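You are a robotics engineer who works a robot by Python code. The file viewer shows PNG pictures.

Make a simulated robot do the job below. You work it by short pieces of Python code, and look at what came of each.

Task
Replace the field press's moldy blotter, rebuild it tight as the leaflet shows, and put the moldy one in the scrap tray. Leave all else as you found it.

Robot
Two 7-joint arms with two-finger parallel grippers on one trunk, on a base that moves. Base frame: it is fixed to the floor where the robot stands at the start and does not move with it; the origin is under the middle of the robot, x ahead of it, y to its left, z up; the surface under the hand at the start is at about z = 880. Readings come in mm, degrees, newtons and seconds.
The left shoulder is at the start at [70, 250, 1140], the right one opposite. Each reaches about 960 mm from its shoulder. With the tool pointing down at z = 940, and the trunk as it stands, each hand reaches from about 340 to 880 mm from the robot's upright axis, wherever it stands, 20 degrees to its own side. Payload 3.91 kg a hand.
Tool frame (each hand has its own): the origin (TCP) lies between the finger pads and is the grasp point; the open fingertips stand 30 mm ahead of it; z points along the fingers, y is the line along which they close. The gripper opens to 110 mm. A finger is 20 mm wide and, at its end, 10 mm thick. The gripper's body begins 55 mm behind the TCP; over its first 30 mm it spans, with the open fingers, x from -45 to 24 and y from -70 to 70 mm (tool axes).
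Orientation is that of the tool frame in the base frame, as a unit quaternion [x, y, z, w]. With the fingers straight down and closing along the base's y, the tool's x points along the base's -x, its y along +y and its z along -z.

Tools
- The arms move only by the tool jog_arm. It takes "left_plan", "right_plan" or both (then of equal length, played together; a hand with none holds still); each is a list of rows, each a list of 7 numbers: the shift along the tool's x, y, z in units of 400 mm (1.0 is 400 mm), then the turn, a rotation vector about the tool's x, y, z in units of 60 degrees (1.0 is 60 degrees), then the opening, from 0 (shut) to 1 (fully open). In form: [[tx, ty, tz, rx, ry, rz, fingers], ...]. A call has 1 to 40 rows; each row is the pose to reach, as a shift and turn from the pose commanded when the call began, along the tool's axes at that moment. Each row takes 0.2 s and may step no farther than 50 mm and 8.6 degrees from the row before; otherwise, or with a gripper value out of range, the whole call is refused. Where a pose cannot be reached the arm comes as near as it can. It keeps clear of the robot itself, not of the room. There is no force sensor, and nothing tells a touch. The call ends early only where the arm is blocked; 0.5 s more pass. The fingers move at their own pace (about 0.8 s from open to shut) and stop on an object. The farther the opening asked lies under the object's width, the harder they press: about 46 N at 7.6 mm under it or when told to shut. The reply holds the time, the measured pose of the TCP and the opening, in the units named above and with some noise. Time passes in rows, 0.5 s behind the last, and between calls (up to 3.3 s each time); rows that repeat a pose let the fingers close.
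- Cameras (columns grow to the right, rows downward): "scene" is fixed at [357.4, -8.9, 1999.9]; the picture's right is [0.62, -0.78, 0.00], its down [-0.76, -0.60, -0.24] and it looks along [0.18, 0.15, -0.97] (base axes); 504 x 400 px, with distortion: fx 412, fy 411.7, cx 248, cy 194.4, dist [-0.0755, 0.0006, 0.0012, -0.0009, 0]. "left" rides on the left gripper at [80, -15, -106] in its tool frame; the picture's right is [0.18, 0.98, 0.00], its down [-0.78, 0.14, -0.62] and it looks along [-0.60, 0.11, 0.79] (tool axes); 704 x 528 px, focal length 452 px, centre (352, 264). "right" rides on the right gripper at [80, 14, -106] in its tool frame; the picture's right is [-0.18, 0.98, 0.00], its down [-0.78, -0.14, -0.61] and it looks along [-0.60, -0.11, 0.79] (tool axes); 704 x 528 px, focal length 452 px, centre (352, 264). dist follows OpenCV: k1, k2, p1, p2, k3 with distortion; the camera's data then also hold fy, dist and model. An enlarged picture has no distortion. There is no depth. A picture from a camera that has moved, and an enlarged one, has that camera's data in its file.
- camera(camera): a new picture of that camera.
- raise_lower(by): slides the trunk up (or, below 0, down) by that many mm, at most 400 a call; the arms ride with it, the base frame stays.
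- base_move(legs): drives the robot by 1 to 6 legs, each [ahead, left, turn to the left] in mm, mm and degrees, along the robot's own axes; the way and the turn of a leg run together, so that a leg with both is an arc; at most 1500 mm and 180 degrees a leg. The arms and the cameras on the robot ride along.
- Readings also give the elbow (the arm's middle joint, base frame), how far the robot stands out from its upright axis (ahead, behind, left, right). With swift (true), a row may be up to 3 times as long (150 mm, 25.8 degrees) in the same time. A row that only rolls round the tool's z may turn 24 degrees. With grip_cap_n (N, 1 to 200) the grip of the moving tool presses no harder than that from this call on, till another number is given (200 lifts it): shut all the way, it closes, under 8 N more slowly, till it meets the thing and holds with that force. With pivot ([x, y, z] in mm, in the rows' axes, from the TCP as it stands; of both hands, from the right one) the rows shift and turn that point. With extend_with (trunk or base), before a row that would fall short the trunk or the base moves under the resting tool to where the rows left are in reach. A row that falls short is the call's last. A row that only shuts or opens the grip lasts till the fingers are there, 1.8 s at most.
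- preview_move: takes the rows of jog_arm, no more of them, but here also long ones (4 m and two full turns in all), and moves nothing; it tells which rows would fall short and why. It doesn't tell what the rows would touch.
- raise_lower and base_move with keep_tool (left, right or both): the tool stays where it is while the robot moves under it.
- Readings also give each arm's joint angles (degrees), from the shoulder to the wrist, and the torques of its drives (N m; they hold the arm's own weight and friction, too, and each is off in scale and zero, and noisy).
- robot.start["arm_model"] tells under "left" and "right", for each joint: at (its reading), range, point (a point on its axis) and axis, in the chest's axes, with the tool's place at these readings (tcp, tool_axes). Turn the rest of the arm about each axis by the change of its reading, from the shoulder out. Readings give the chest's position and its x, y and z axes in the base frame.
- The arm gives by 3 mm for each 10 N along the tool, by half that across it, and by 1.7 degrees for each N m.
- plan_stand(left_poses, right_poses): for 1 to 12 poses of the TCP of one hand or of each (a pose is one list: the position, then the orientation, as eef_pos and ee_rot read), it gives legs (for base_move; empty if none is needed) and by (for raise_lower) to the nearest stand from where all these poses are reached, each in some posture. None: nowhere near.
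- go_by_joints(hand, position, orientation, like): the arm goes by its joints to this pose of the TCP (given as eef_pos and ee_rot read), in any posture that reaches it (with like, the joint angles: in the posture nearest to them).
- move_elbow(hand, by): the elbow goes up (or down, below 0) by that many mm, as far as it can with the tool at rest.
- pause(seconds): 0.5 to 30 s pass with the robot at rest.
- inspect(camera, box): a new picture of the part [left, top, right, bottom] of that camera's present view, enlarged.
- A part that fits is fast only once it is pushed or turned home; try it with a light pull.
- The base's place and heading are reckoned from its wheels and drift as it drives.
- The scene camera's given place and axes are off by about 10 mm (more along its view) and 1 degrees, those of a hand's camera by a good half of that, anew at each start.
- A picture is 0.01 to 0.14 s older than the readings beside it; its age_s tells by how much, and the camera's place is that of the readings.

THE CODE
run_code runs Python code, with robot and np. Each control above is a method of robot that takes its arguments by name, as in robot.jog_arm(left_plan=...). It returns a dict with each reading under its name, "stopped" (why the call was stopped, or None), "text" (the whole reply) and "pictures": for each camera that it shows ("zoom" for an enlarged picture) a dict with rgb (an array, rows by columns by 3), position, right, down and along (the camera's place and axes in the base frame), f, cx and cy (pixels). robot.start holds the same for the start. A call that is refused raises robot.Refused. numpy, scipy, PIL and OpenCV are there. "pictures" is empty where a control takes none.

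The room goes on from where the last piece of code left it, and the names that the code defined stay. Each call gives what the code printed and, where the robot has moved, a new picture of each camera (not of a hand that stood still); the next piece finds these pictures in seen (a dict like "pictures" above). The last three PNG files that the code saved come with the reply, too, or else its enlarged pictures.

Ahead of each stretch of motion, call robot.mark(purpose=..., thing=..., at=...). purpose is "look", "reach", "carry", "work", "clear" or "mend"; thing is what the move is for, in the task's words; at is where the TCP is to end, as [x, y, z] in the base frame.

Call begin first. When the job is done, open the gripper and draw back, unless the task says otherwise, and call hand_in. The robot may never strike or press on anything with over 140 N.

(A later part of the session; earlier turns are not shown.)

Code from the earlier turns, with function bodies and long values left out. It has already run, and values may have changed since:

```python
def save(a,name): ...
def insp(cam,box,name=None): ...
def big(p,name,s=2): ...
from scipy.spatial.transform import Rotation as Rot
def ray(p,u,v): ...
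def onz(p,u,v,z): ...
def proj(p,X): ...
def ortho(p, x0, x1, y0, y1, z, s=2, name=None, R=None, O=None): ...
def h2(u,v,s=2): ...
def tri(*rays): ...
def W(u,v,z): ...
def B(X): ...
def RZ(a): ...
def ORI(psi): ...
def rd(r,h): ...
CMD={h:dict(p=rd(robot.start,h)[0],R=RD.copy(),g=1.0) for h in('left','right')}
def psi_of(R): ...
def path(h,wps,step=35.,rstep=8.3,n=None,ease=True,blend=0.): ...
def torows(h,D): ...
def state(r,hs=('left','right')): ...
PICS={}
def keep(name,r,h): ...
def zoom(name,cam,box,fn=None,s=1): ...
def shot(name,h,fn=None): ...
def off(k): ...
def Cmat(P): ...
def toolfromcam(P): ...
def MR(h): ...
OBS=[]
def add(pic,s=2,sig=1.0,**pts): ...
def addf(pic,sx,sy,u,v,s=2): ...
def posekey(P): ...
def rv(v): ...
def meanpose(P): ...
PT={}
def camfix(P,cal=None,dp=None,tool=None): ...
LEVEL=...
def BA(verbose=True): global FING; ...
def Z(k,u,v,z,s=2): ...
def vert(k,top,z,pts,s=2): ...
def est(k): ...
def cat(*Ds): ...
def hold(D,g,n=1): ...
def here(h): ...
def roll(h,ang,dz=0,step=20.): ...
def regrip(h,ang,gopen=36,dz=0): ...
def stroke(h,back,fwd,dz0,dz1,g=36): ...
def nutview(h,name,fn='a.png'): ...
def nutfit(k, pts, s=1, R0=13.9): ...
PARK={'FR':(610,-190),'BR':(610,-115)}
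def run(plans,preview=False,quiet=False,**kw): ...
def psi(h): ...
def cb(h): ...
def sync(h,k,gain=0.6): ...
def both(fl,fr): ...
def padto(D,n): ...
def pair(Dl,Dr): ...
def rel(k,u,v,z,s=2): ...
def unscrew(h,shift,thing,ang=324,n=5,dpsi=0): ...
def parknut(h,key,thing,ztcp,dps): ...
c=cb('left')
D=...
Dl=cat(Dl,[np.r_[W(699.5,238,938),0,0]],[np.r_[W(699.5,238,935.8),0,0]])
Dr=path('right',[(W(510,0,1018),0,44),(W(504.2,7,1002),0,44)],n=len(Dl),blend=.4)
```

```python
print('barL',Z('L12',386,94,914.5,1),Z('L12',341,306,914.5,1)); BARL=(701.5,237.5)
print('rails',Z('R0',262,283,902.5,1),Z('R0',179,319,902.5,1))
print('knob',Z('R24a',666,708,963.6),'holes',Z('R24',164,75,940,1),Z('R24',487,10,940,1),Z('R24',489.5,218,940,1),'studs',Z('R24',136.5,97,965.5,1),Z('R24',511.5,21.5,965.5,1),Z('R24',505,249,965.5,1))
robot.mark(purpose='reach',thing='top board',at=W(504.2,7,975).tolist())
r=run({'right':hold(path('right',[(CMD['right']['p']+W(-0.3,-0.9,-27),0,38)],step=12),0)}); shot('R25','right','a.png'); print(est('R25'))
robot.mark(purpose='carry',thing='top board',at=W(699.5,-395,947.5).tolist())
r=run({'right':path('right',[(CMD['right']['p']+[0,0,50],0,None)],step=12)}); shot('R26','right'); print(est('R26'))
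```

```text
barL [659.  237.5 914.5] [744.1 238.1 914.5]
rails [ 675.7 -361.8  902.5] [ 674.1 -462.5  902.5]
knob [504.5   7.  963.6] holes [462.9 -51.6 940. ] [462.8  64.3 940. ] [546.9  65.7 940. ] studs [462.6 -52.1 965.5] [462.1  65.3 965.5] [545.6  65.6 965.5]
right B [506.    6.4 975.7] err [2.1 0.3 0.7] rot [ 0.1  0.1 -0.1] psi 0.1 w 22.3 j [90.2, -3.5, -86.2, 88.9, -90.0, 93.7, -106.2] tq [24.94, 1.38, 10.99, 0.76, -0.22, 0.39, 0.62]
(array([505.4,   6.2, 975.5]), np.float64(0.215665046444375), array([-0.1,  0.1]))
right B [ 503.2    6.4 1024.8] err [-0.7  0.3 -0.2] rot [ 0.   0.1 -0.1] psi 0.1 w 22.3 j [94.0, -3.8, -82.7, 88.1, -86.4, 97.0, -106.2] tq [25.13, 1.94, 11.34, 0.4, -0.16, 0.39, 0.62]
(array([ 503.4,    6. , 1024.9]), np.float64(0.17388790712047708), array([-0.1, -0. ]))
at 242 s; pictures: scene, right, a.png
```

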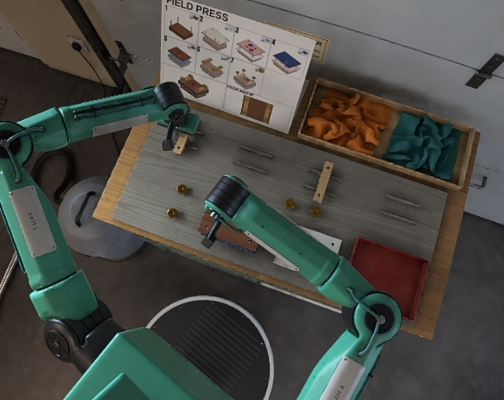

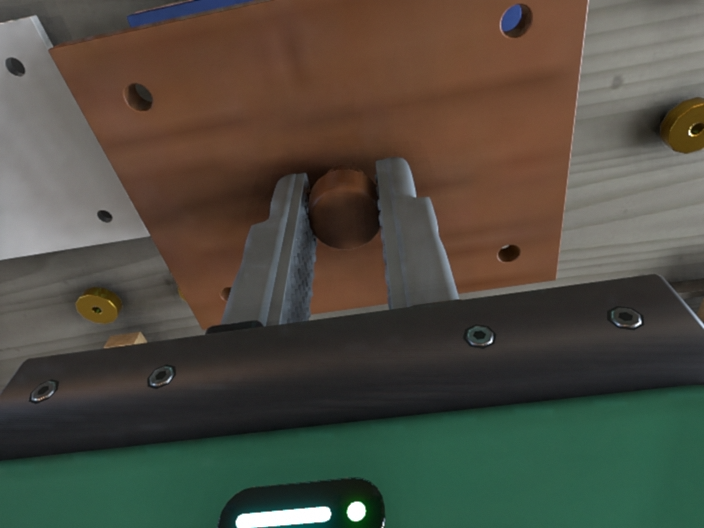

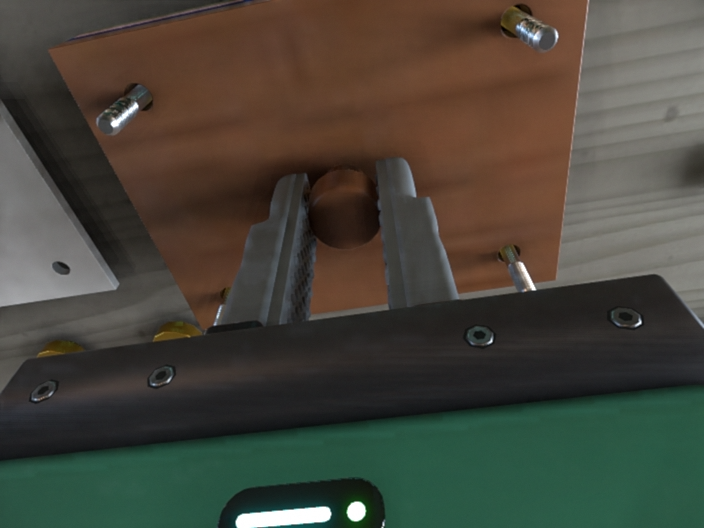

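```python
robot.mark(purpose='carry',thing='top board',at=W(699.5,-412,947.7).tolist())
Dr=path('right',[(W(688,-390,1012),-3,None),(W(699.5,-412,985),0,None),(W(699.5,-412,954),0,None)],step=32,blend=0.6)
Dr=cat(Dr,[np.r_[W(699.5,-412,950),-3,0]],[np.r_[W(699.5,-412,947.6),-3,0]])
c=cb('left')
Dl=path('left',[(W(c[0],c[1],985),0,40),(W(670,218,1025),-12,50),(W(510,112,1025),-73,84),(W(504.3,104,1008),-5,84)],n=len(Dr),blend=.5)
run(pair(Dl,Dr),preview=True)
print(len(Dr))
```

```text
every row is in reach
19
at 242 s; pictures: scene
```

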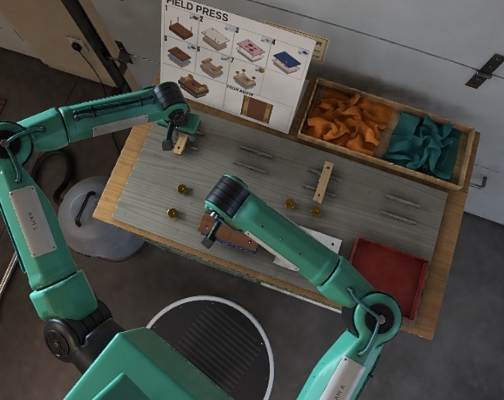

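```python
r=run(pair(Dl,hold(Dr,44))); shot('R27','right'); print(est('R27')); shot('L13','left'); print(est('L13'))
zoom('L13a','left',[130,40,370,220],'a.png',2)
zoom('L13b','left',[340,70,580,250],'b.png',2);
```

```text
left B [ 503.   103.1 1009.5] err [-1.3 -0.9  1.5] rot [-0.1  0.2  0.1] psi -89.9 w 83.7 j [-46.7, 125.9, 49.9, 128.0, 107.4, -73.4, -8.6] tq [15.09, 6.73, 8.58, -1.71, 0.07, 0.07, 0.0]
right B [ 698.4 -412.2  948. ] err [-1.1 -0.2  0.4] rot [ 0.   0.2 -0.2] psi -3.0 w 44.6 j [88.4, 15.7, -85.6, 46.1, -93.9, 91.8, -165.2] tq [32.48, 1.91, 8.33, 1.42, -0.23, 0.37, 0.58]
(array([ 698.8, -412.8,  947.1]), np.float64(-2.877405285157497), array([-0.2, -0. ]))
(array([ 503.4,  103.7, 1009. ]), np.float64(-89.93212626885456), array([-0.1, -0.1]))
at 247 s; pictures: scene, right, left, a.png, b.png
```

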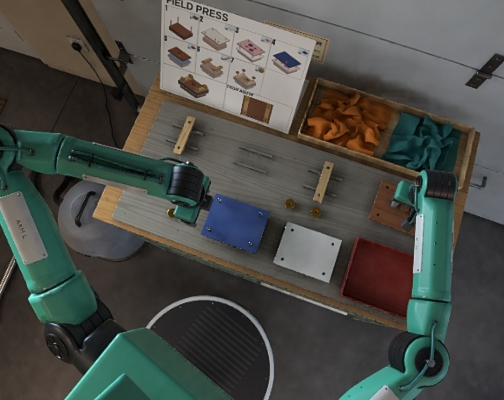

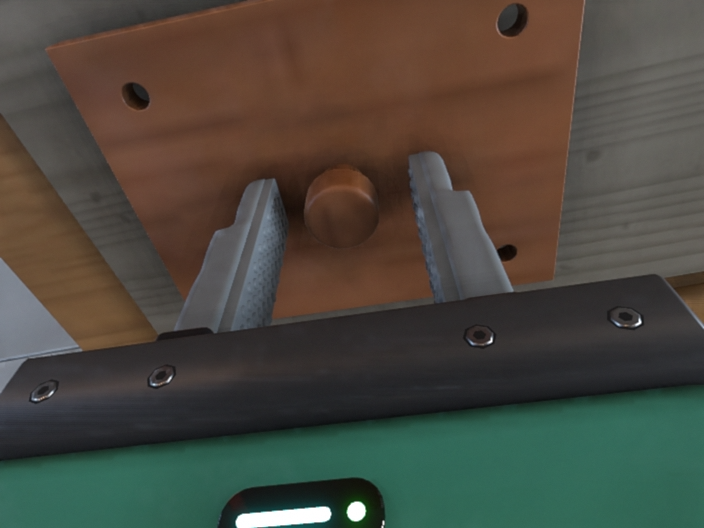

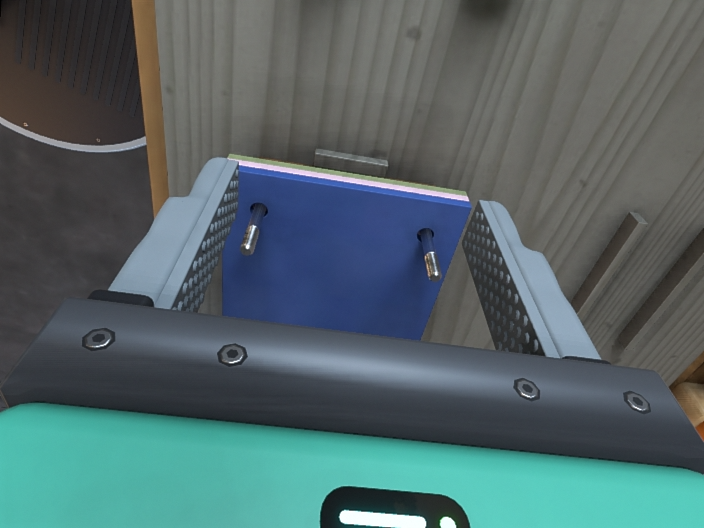

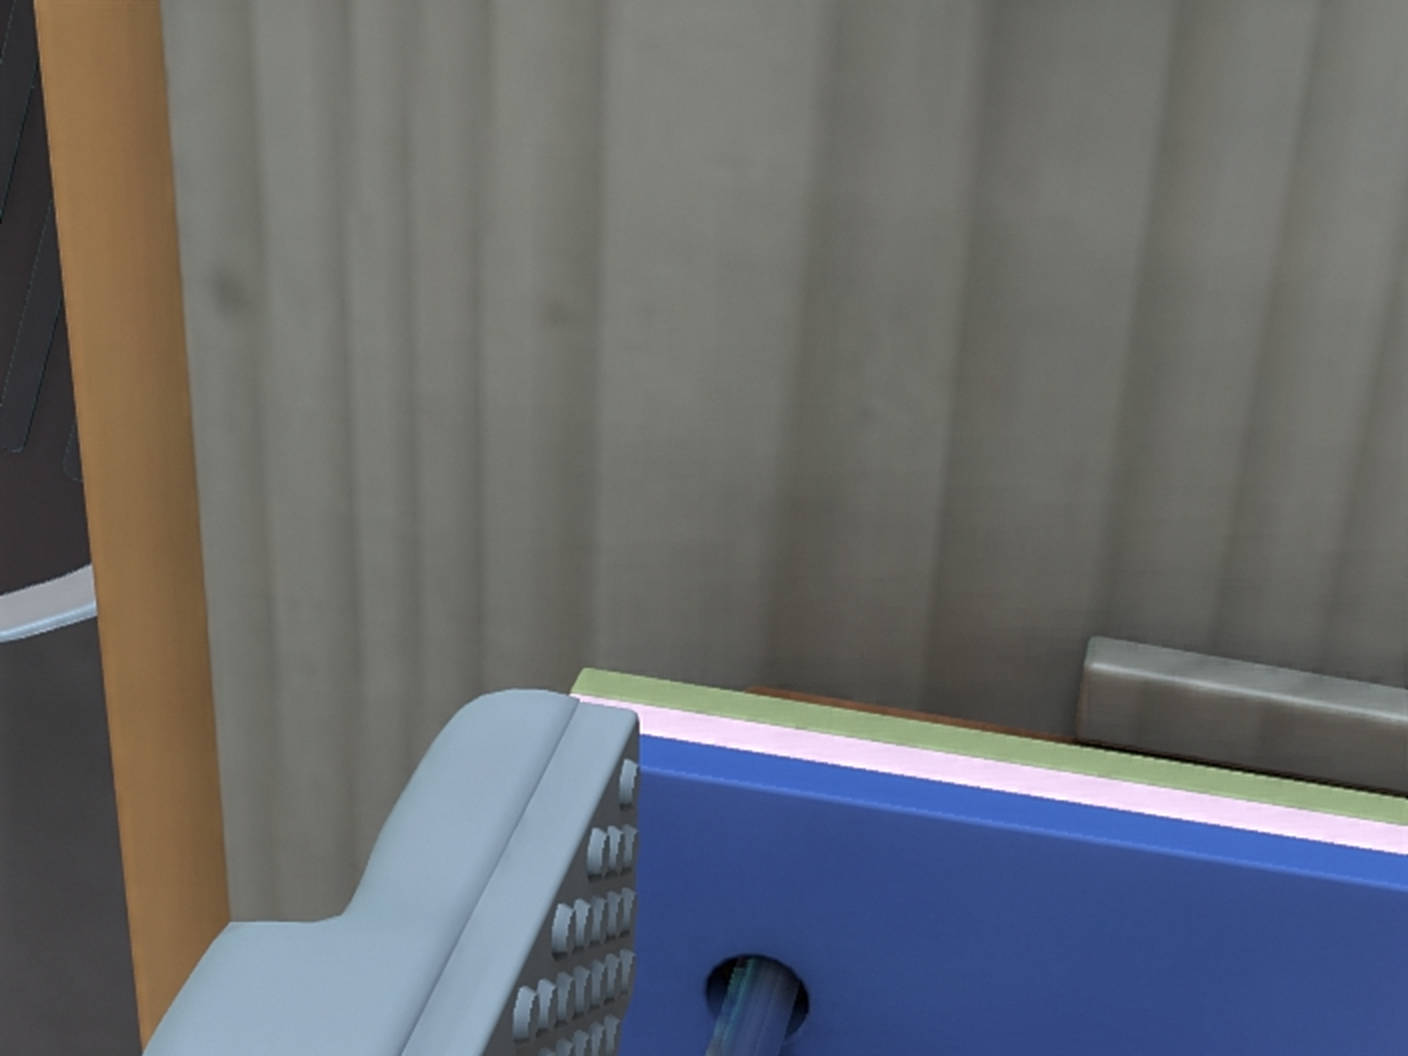

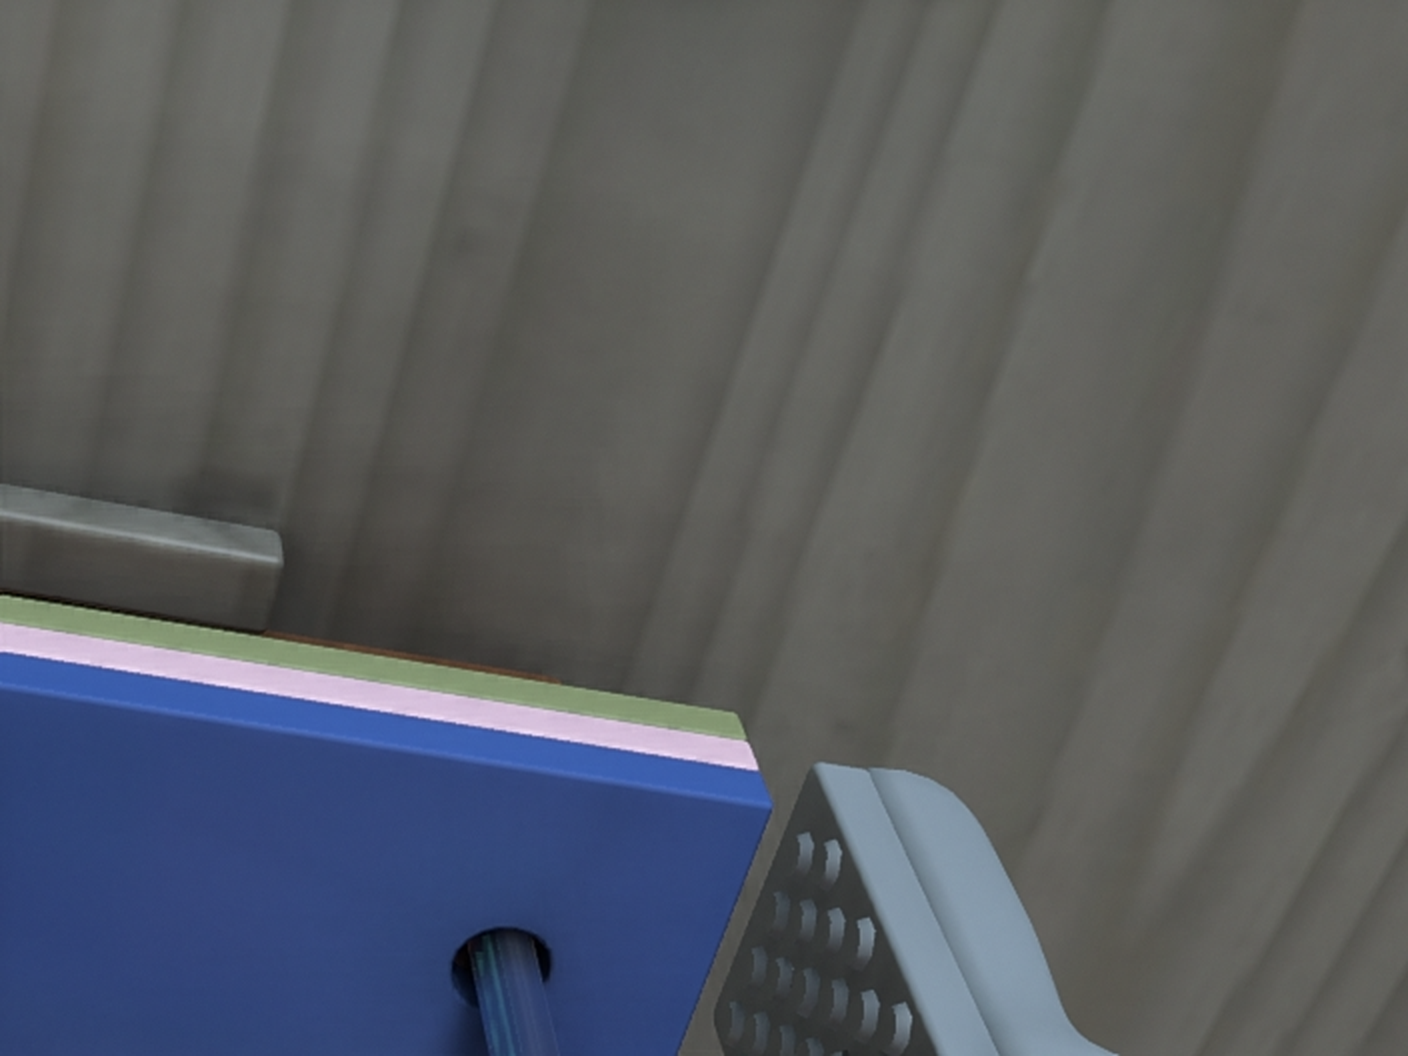

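```python
TOP=(698.8,-413.6)
robot.mark(purpose='reach',thing='blue pad and flower card',at=W(504.3,-82,951.5).tolist())
c=cb('right')
D=path('right',[(W(c[0],c[1],995),0,44),(W(675,-375,1030),-30,50),(W(512,-104,1030),-222,84),(W(504.3,-91,1008),90-360-psi('right')+252,84)],step=35,rstep=19,blend=0.5)
r=run({'right':D},swift=True); shot('R28','right'); print(est('R28'))
zoom('R28a','right',[130,60,370,240],'a.png',2)
zoom('R28b','right',[340,30,580,210],'b.png',2);
```

```text
right B [ 504.3  -90.1 1008.2] err [-0.   0.9  0.2] rot [-0.1  0.2 -0.2] psi 89.8 w 83.8 j [92.9, 9.1, -84.4, 96.4, -86.6, 95.8, 159.2] tq [26.39, 2.25, 11.3, 0.27, -0.21, 0.34, 0.5]
(array([ 504.4,  -90.5, 1008.1]), np.float64(89.87908586701974), array([-0.2, -0.1]))
at 251 s; pictures: scene, right, a.png, b.png
```

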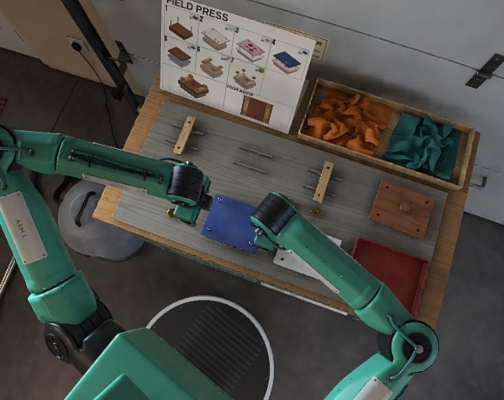

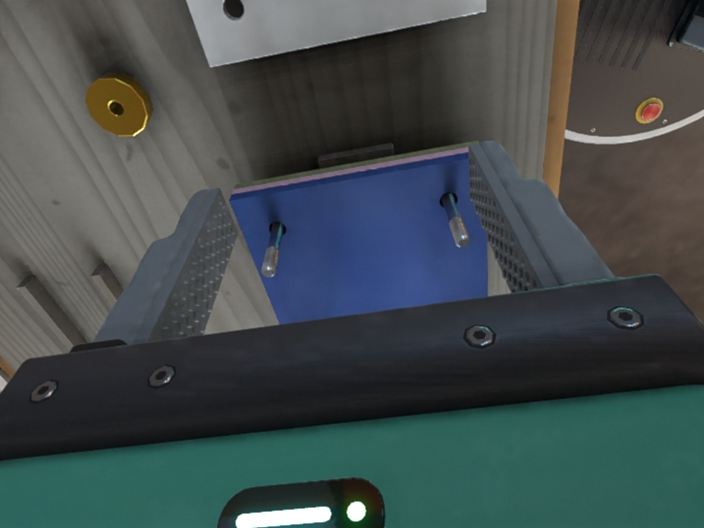

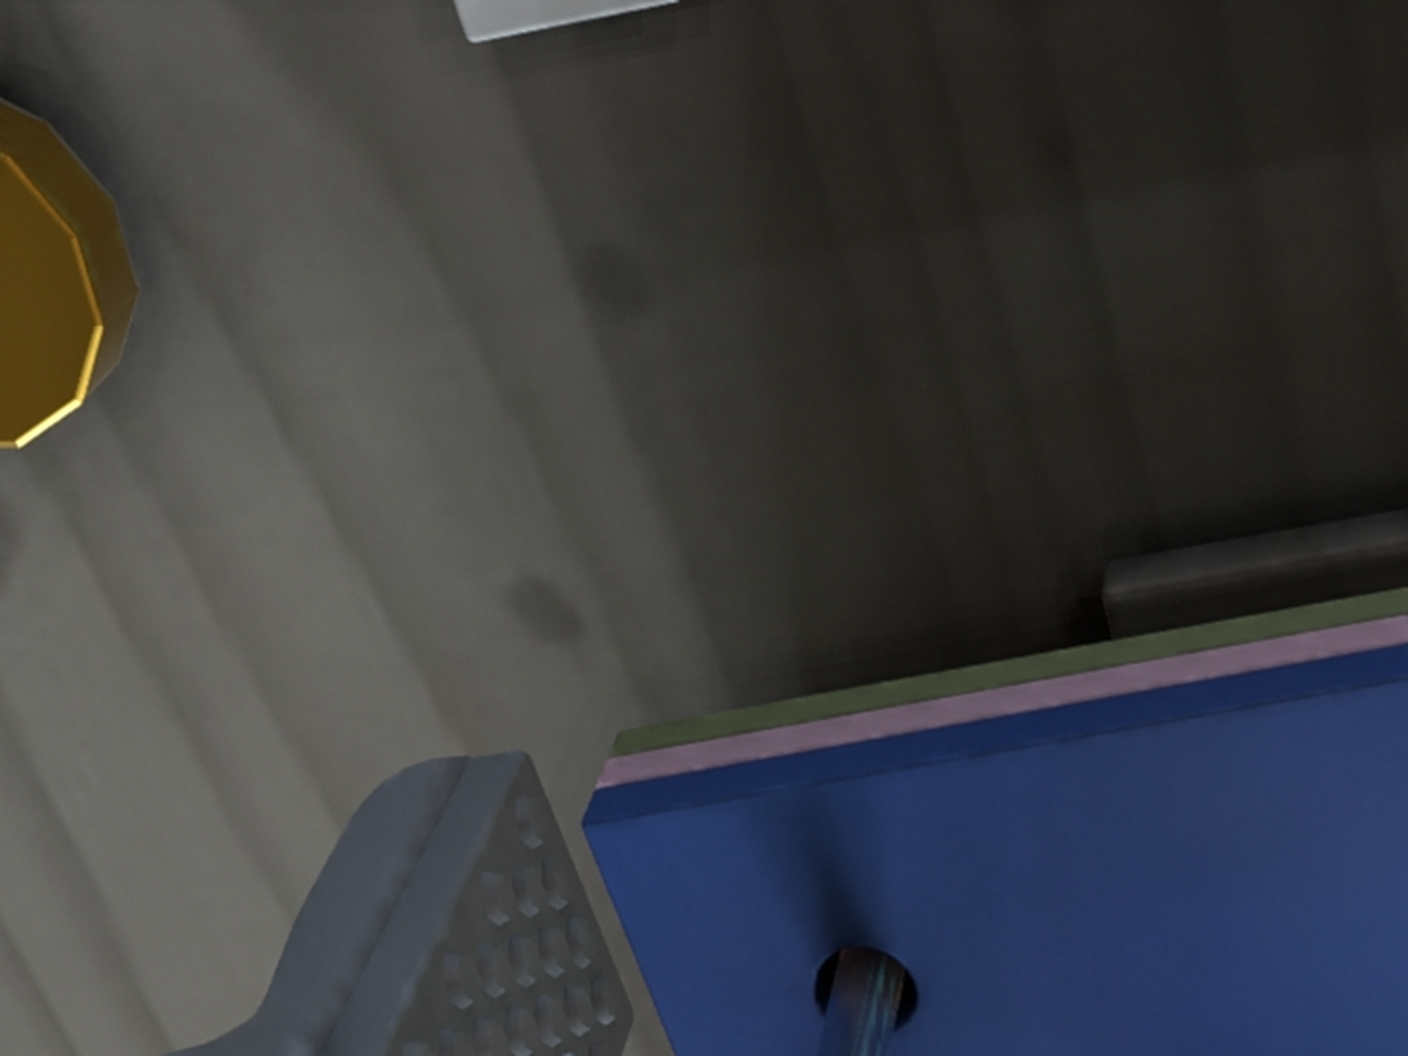

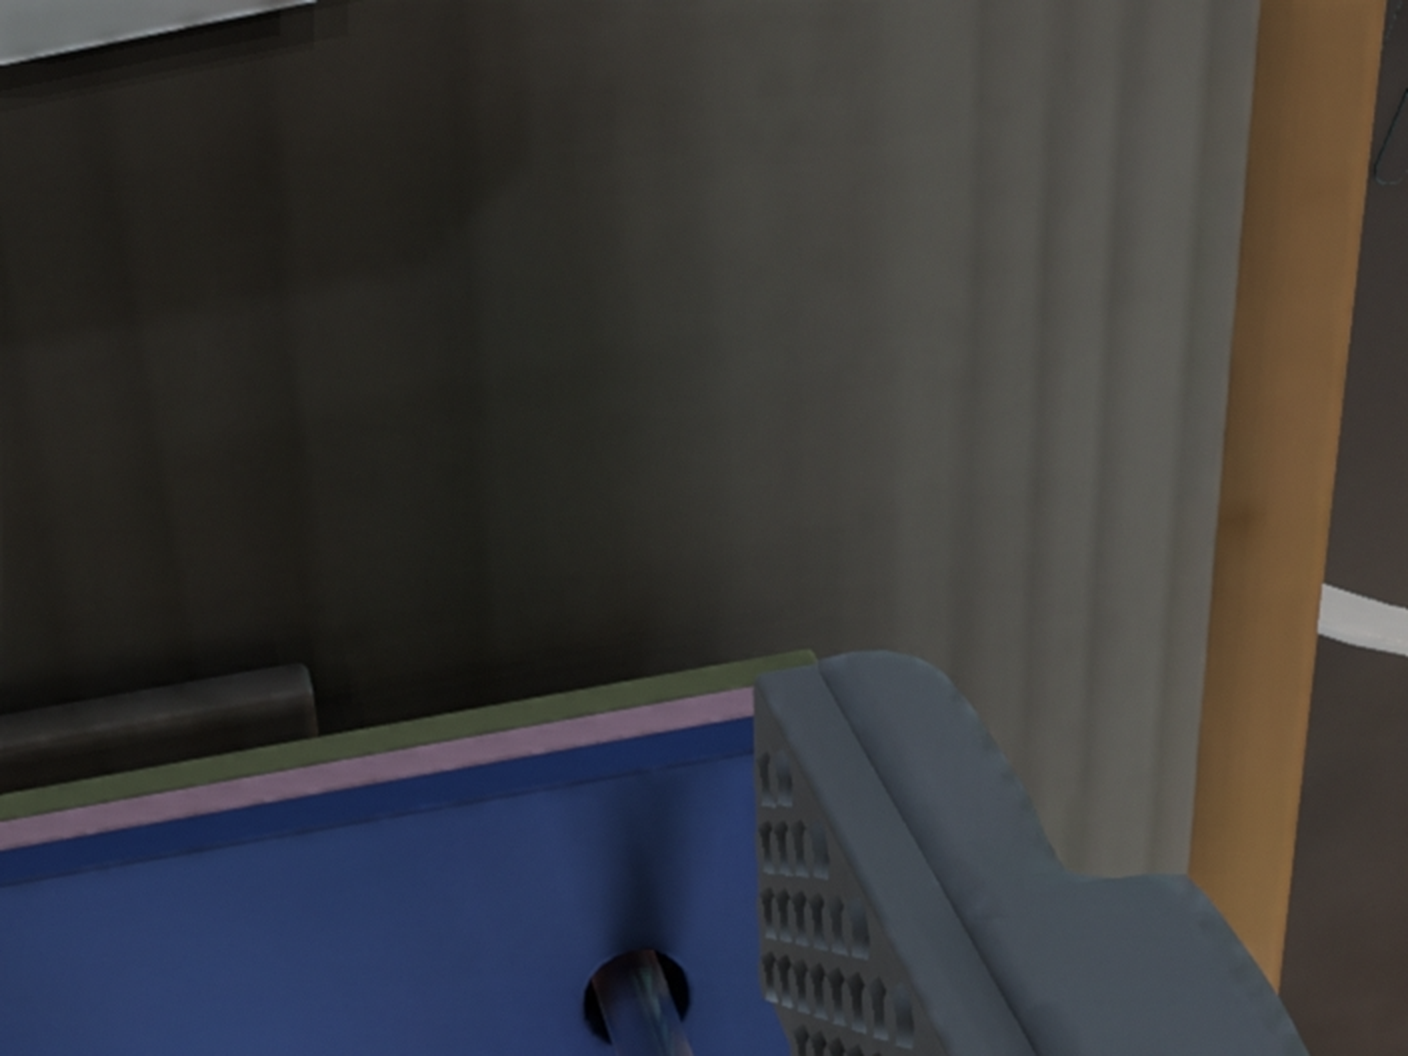

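```python
def strip(h,names_boxes,fn,g=0.7):
    ims=[(255*(zoom(n,h,b)['rgb']/255.)**g).astype(np.uint8) for n,b in names_boxes]; save(np.concatenate(ims,1),fn)
strip('right',[('R28c',[215,205,335,295]),('R28d',[400,175,520,265])],'a.png')
strip('left',[('L13c',[195,185,315,275]),('L13d',[370,210,490,300])],'b.png')
print(vert('R28a',(583,825),930.3,[(596,788),(607,760),(618,733)]),vert('L13b',(771,805),930.3,[(759,771),(748,741),(738,713)]))
print(Z('R28b',812,650,914.3),Z('L13a',583,668,914.3))
```

```text
(array([564.5, -71. , 930.3]), [924.3, 919.5, 914.7]) (array([563.6,  84.3, 930.3]), [924.8, 919.7, 914.8])
[444.3 -71.8 914.3] [443.6  83.2 914.3]
at 251 s; pictures: a.png, b.png
```

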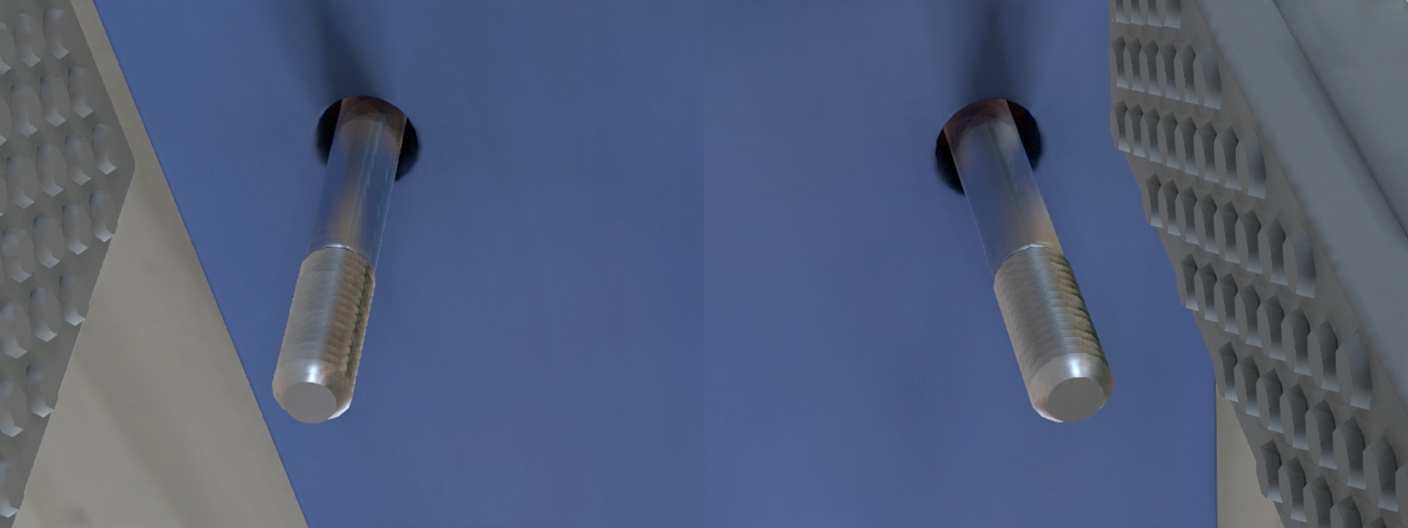

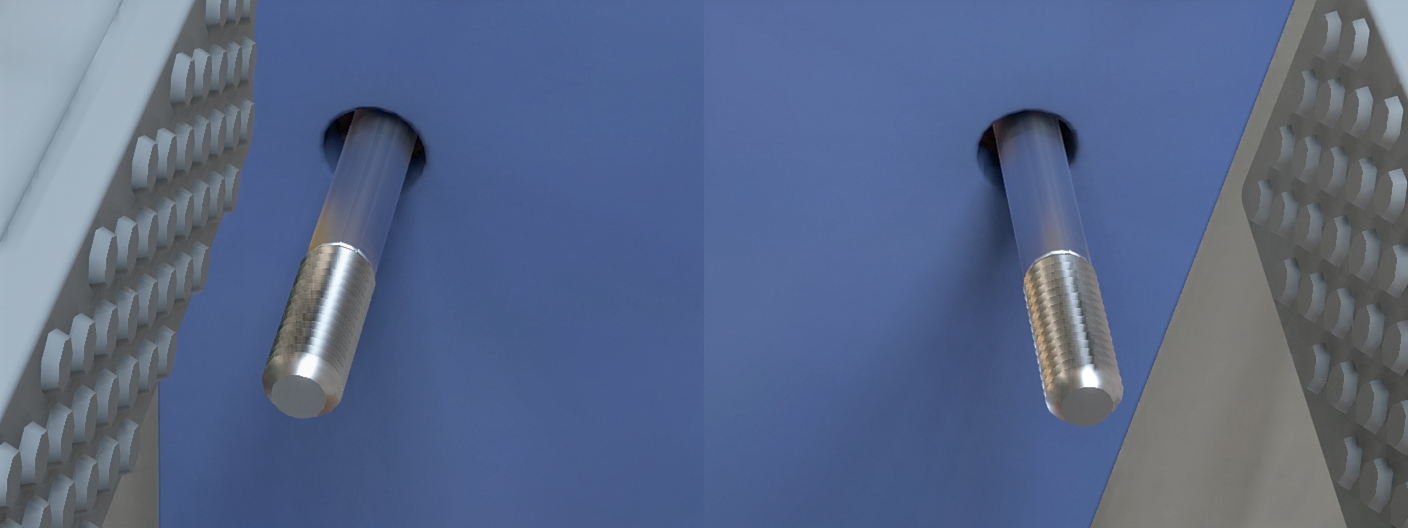

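```python
add('R28c',s=1,sBR=(311,402),hBR=(368,141),sig=1.5);add('R28d',s=1,sFR=(372,399),hFR=(285,146),sig=1.5)
add('L13c',s=1,sFL=(298,397),hFL=(374,150),sig=1.5);add('L13d',s=1,sBL=(384,406),hBL=(324,150),sig=1.5)
add('R28a',uBR=(583,825),k1=(545,609),sig=1.5);add('L13b',uBL=(771,805),sig=1.5)
add('R28',s=1,bBL=(233,7),sig=.7);add('L13',s=1,k5=(413,33),sig=.8)
add('R24',s=1,sFR=(136.5,97),sFL=(511.5,21.5),sBL=(505,249),cBL=(134,259),bBL=(84.5,238),sig=.7)
LEVEL+= [['sBR','sFR','sFL','sBL'],['hBR','hFR','hFL','hBL','uBR','uBL']]
BA(False)
for k in ('sFR','sBR','sFL','sBL','hFR','hBR','hFL','hBL','uBR','uBL','tBR','nFR','bBL','k1'): print(k,B(PT[k]))
print(est('L13'),cb('left'));print(est('R28'),cb('right'))
```

```text
res ('L3a', 1, -1) [2.2 0. ]
sFR [462.4 -52.1 965.9]
sBR [546.2 -51.5 965.9]
sFL [461.9  65.1 965.9]
sBL [545.7  65.5 965.9]
hFR [460.5 -44.8 918.2]
hBR [550.2 -43.9 918.2]
hFL [459.8  56.5 918.2]
hBL [549.4  57.  918.2]
uBR [569.4 -64.9 918.2]
uBL [568.2  78.  918.2]
tBR [564.  -70.7 940.1]
nFR [462.  -51.  966.3]
bBL [ 541.1 -145.1  907.9]
k1 [575.9 -73.5 890.9]
(array([ 503.2,  103.8, 1009. ]), np.float64(-89.92612107177567), array([-0.2, -0.1])) [ 504.3  104.  1008. ]
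(array([ 504.4,  -90.5, 1008. ]), np.float64(89.93825531713262), array([-0.2, -0.1])) [ 504.3  -91.  1008. ]
at 251 s; pictures: none, as the robot has not moved
```

```python
OBS[:]=[o for o in OBS if o[1][0] not in 'hu']; LEVEL.pop(); BA(False)
def RY(a): return Rot.from_euler('y',a,degrees=True).as_matrix()
def torows(h,D):
    c=CMD[h]; rows=[]
    for q in D:
        t=c['R'].T@(q[:3]-c['p'])/400
        if len(q)>5 and abs(q[5])>1e-9 : rvv=Rot.from_matrix(c['R'].T@RZ(q[3])@c['R']@RY(q[5])).as_rotvec(degrees=True)/60
        else: rvv=c['R'].T@np.array([0,0,q[3]])/60
        rows.append([*map(float,t),*map(float,rvv),float(np.clip(q[4],0,1))])
    return rows
_run1=run
def run(plans,preview=False,**kw):
    quiet=kw.pop('quiet',False)
    r=_run1(plans,preview=preview,quiet=True,**kw)
    if preview: return
    for h,D in plans.items():
        if D.shape[1]>5: CMD[h]['R']=CMD[h]['R']@RY(D[-1,5])
    if not quiet: state(r,plans.keys())
    return r
def tilt(D,a): return np.c_[D,np.linspace(0,a,len(D)+1)[1:]]
HL=77.6
def tips(k):
    p,R=camfix(PICS[k])['T']; w=PICS[k]['w']/2+2
    return [B(p+R@[-10,s*w,30]) for s in(-1,1)]
def dualpos(u,v,zt,gap): return {'left':W(u,v+HL+11.3+gap,zt+29.5),'right':W(u,v-HL-11.3-gap,zt+29.5)}
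CMD['left']['p']+=W(-0.8,-0.2,0.8); CMD['right']['p']+=W(0,0.4,0)
T=dualpos(504,6.7,921.8,4)
P={h:tilt(path(h,[(T[h],0,84)],n=6),-2.5) for h in T}
r=run(P); shot('L14','left');shot('R29','right'); print(tips('L14'),tips('R29'))
zoom('L14a','left',[130,110,590,330],'a.png',2); zoom('R29a','right',[110,100,570,320],'b.png',2);
```

```text
res ('L3a', 1, -1) [2.2 0. ]
left B [504.3  98.2 949.4] err [ 0.3 -1.4 -1.9] rot [-0.   0.2  0.1] psi -89.9 w 83.7 j [-50.5, 127.8, 43.4, 128.7, 100.9, -63.2, -6.9] tq [15.56, 6.27, 8.04, -1.13, -0.03, 0.1, 0.03]
right B [504.  -85.1 951.1] err [ 0.   1.1 -0.2] rot [-0.3  0.1 -0.1] psi 89.9 w 83.8 j [87.9, 9.8, -87.2, 97.3, -91.1, 90.5, 159.1] tq [26.29, 1.78, 11.24, 1.19, -0.27, 0.28, 0.57]
[array([460.4,  87.9, 920. ]), array([548.1,  88. , 919.8])] [array([547.8, -75. , 921.5]), array([460. , -75. , 921.7])]
at 252 s; pictures: scene, right, left, a.png, b.png
```

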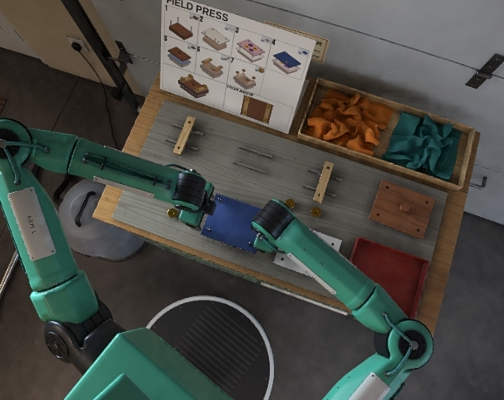

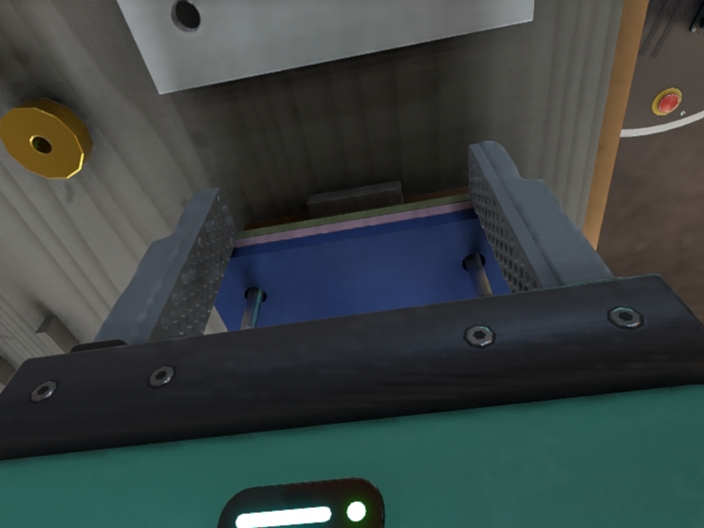

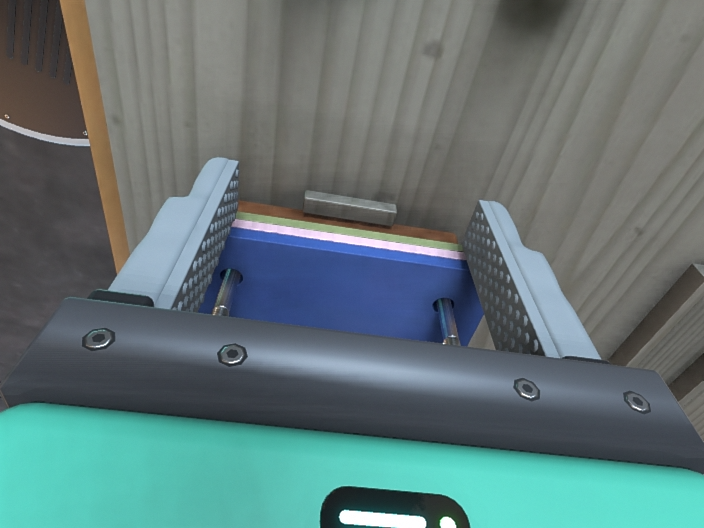

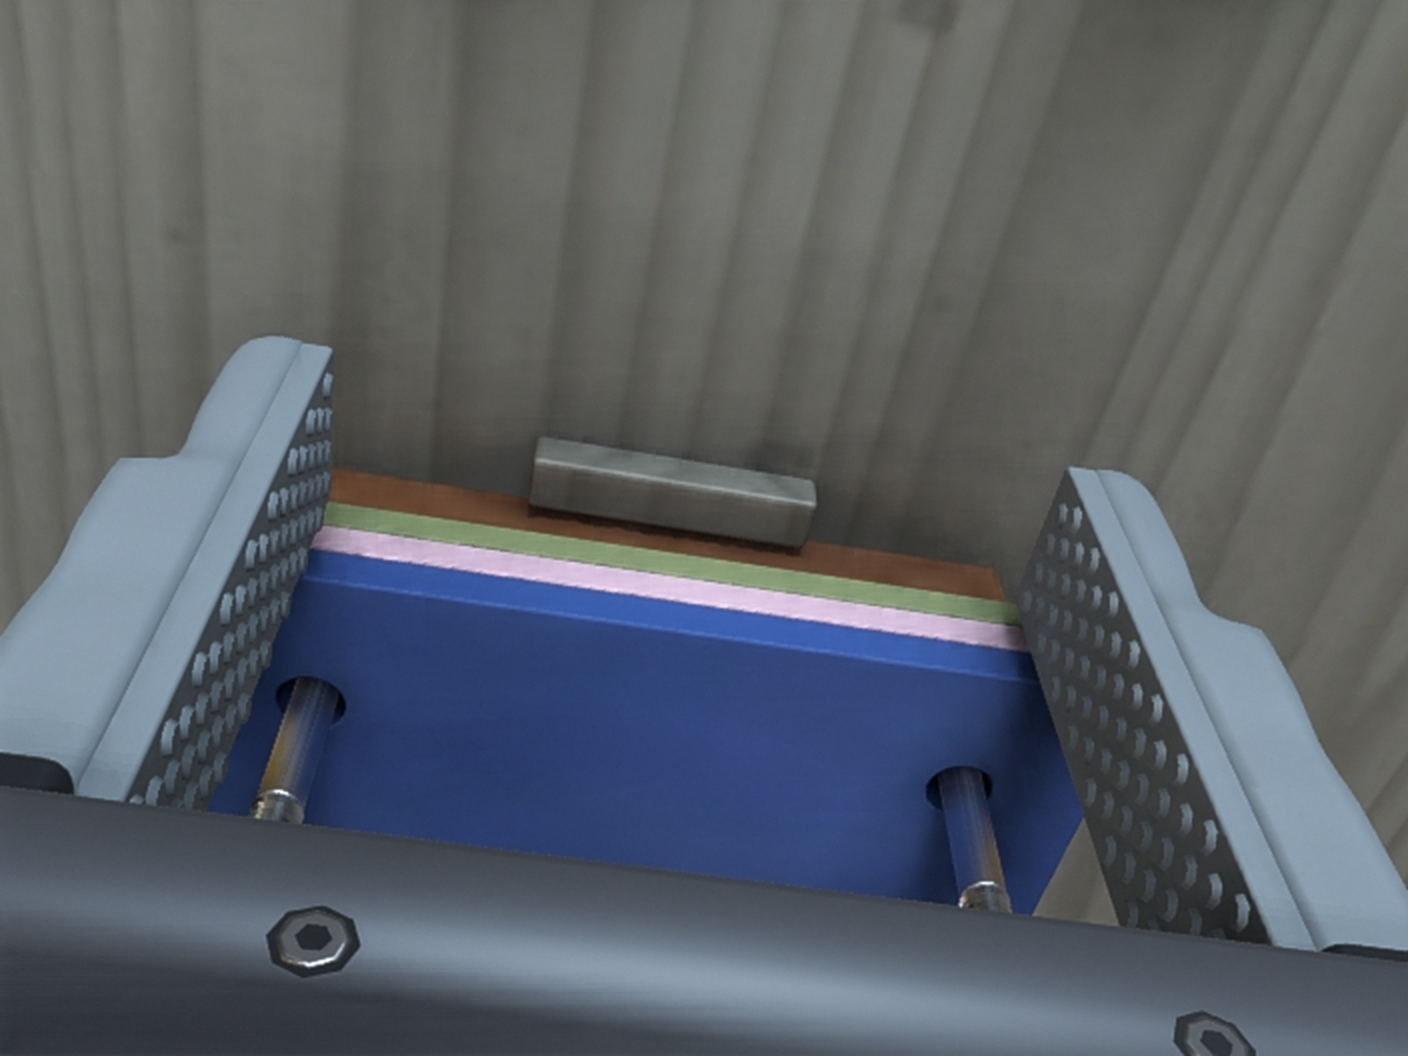

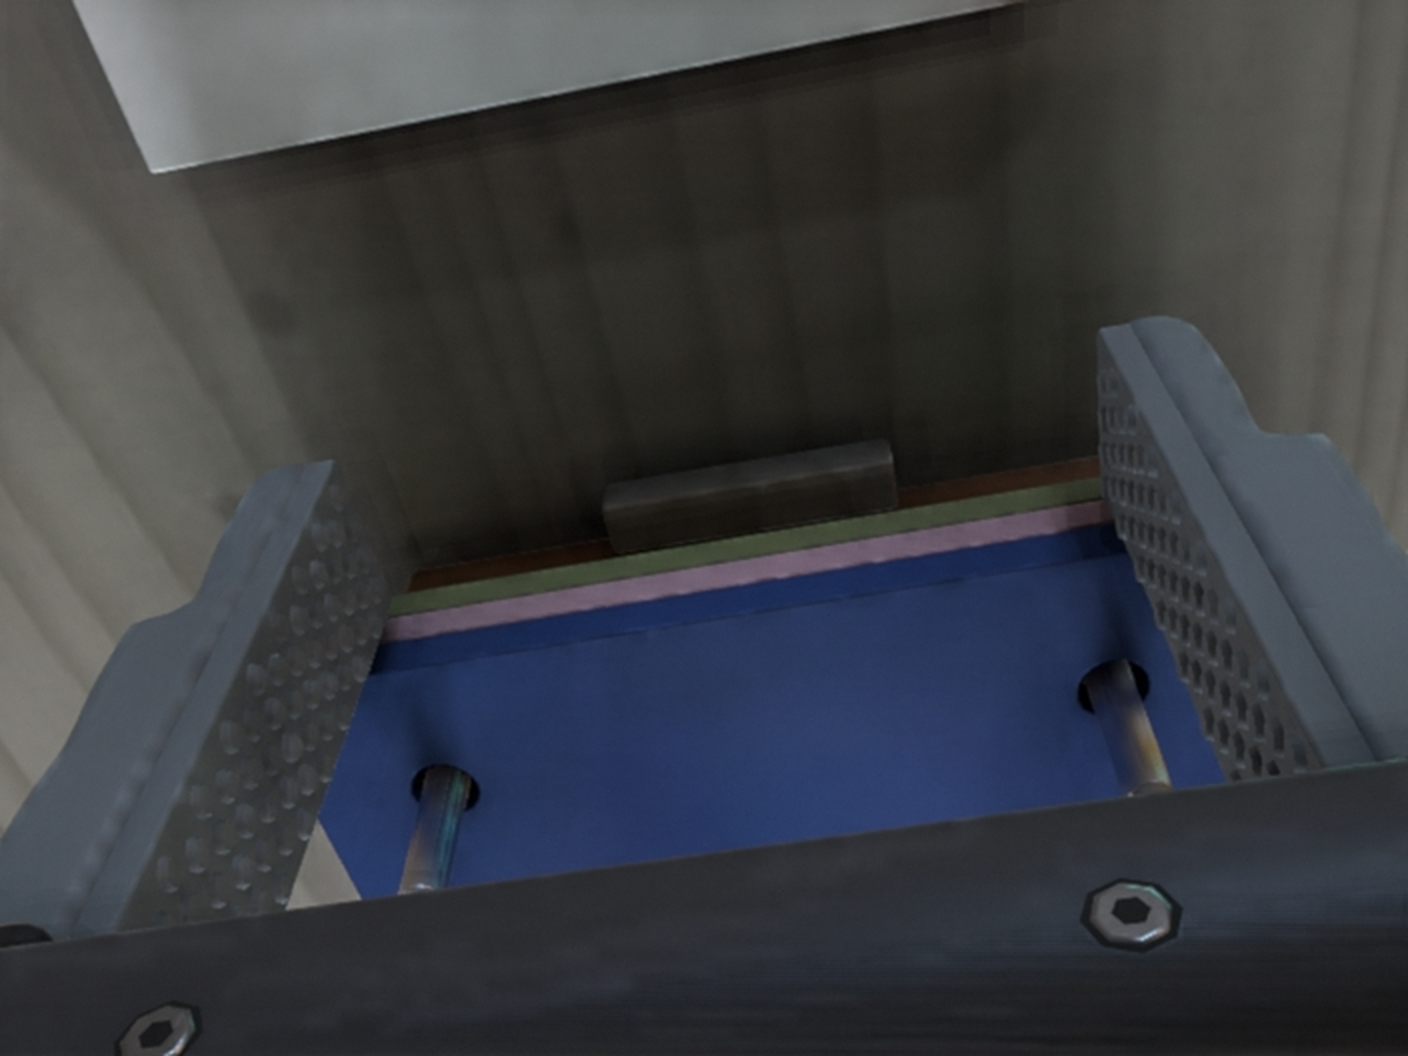

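```python
CMD['left']['p']+=W(0.2,-0.9,-1.6); CMD['right']['p']+=W(0,0.5,-0.1)
T1=dualpos(504,6.7,921.9,1.5);T=dualpos(504,6.7,921.9,-3.3)
P={h:cat(path(h,[(T1[h],0,84)],n=2),[np.r_[(T1[h]+T[h])/2,0,84/110]],[np.r_[T[h],0,84/110]]) for h in T}
r=run(P); shot('L15','left');shot('R30','right'); print(tips('L15'),tips('R30'))
strip('left',[('L15a',[195,170,295,245]),('L15b',[410,205,510,280])],'a.png')
strip('right',[('R30a',[190,195,290,270]),('R30b',[420,160,520,235])],'b.png',0.5)
```

```text
left B [503.8  96.3 952.6] err [-0.2  4.   1.2] rot [0.3 0.3 0.1] psi -89.8 w 83.5 j [-50.7, 128.7, 43.7, 128.4, 101.3, -63.2, -6.6] tq [15.67, 7.64, 9.65, -1.06, 0.58, 1.76, 0.13]
right B [503.9 -83.2 951.6] err [-0.1 -4.3  0.2] rot [-0.7  0.2  0.1] psi 90.0 w 83.8 j [88.0, 9.2, -87.3, 97.1, -91.1, 90.8, 159.4] tq [25.66, -3.32, 12.23, 1.8, 0.28, -1.45, 0.78]
[array([460.2,  84.9, 922.5]), array([547.7,  85. , 922.1])] [array([547.1, -72.3, 921.6]), array([459.3, -72.4, 921.8])]
at 254 s; pictures: scene, left, a.png, b.png
```

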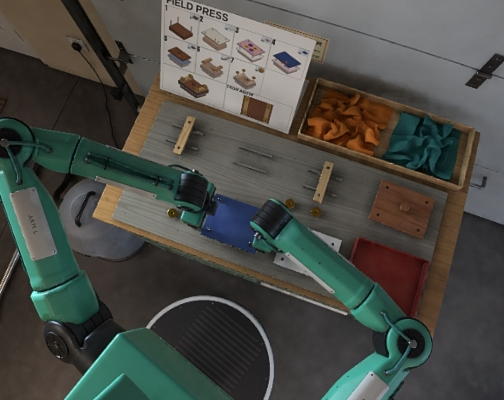

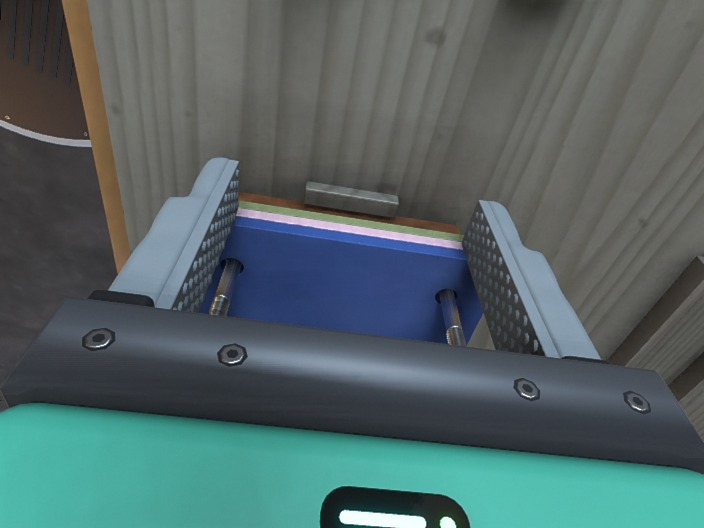

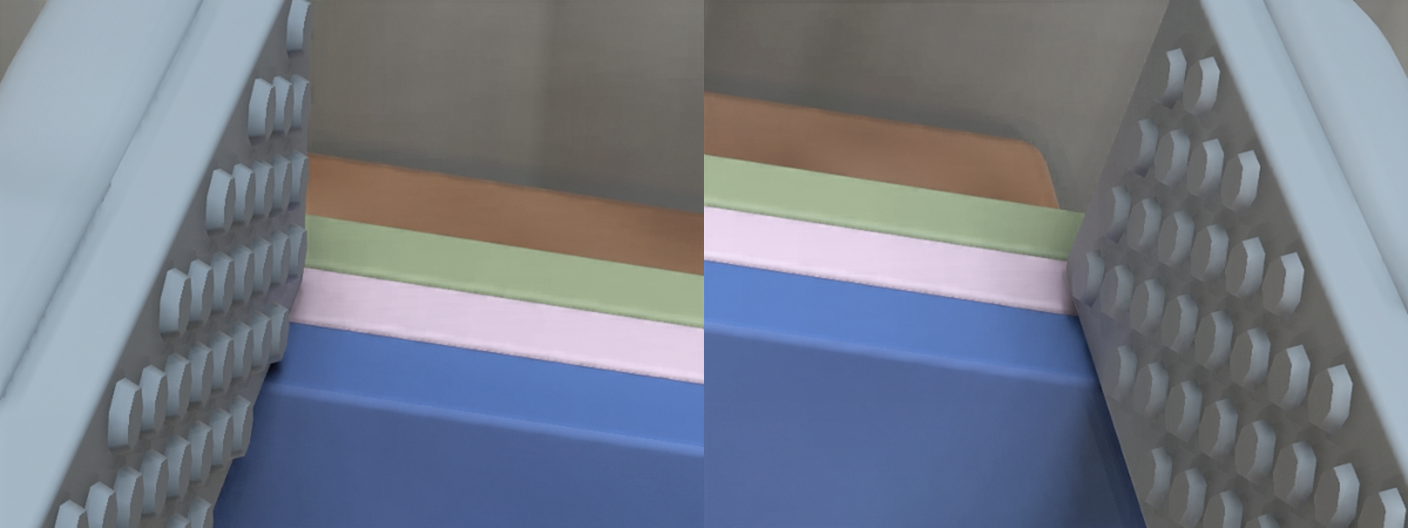

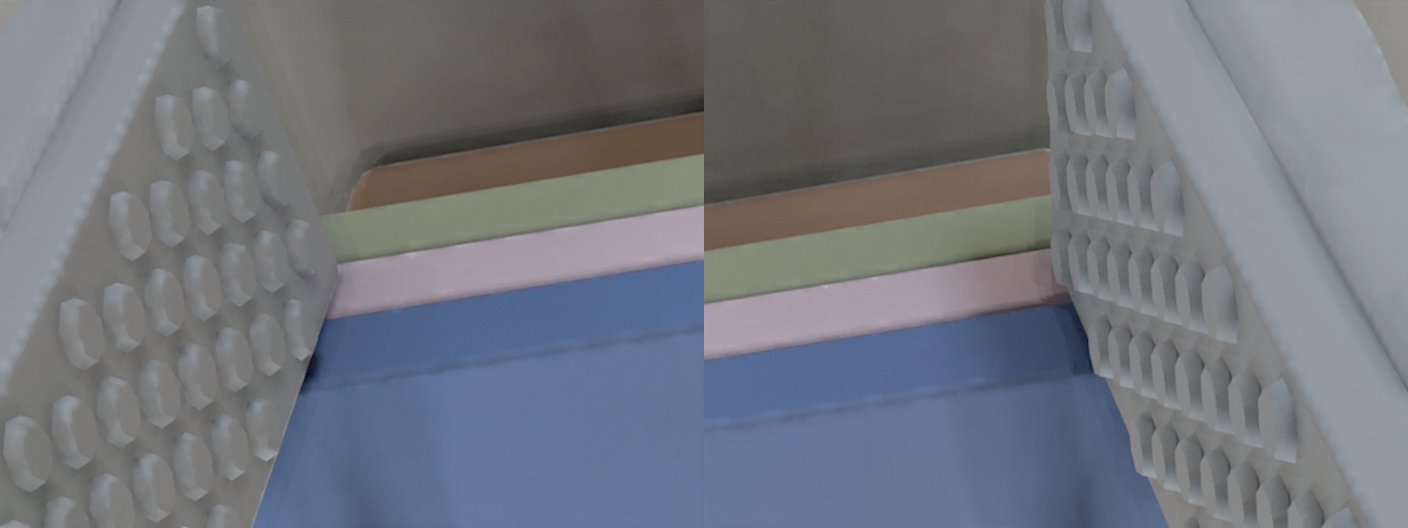

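```python
def dual(wps,step=14,blend=0.5,n=None):
    # wps: shifts (du,dv,dz) in bench axes, from the present command, for both hands alike
    return {h:path(h,[(CMD[h]['p']+W(*w),0,None) for w in wps],step=step,blend=blend,n=n) for h in('left','right')}
robot.mark(purpose='carry',thing='blue pad and flower card',at=W(699.3,27-89,934.5).tolist())
r=run(dual([(0,0,14)],step=6)); shot('L16','left');shot('R31','right'); print(tips('L16'),tips('R31'))
zoom('L16a','left',[130,110,590,330],'a.png',1); zoom('R31a','right',[110,100,570,320],'b.png',1);
```

```text
left B [504.3  95.1 965.8] err [0.3 2.8 0.4] rot [0.7 0.1 0.2] psi -89.8 w 83.5 j [-49.1, 128.8, 44.3, 128.3, 103.3, -64.7, -7.1] tq [15.77, 7.1, 10.86, -1.16, 0.54, 1.97, -0.03]
right B [502.3 -82.4 966.3] err [-1.7 -3.5  0.9] rot [-1.   0.1  0.1] psi 90.1 w 83.8 j [89.1, 9.1, -86.5, 97.0, -90.0, 91.9, 159.3] tq [25.89, -2.62, 12.76, 1.0, 0.25, -1.61, 0.73]
[array([460.5,  84.4, 935.9]), array([548. ,  84.5, 935.7])] [array([547.2, -72.5, 935.3]), array([459.4, -72.8, 935.5])]
at 255 s; pictures: scene, right, left, a.png, b.png
```

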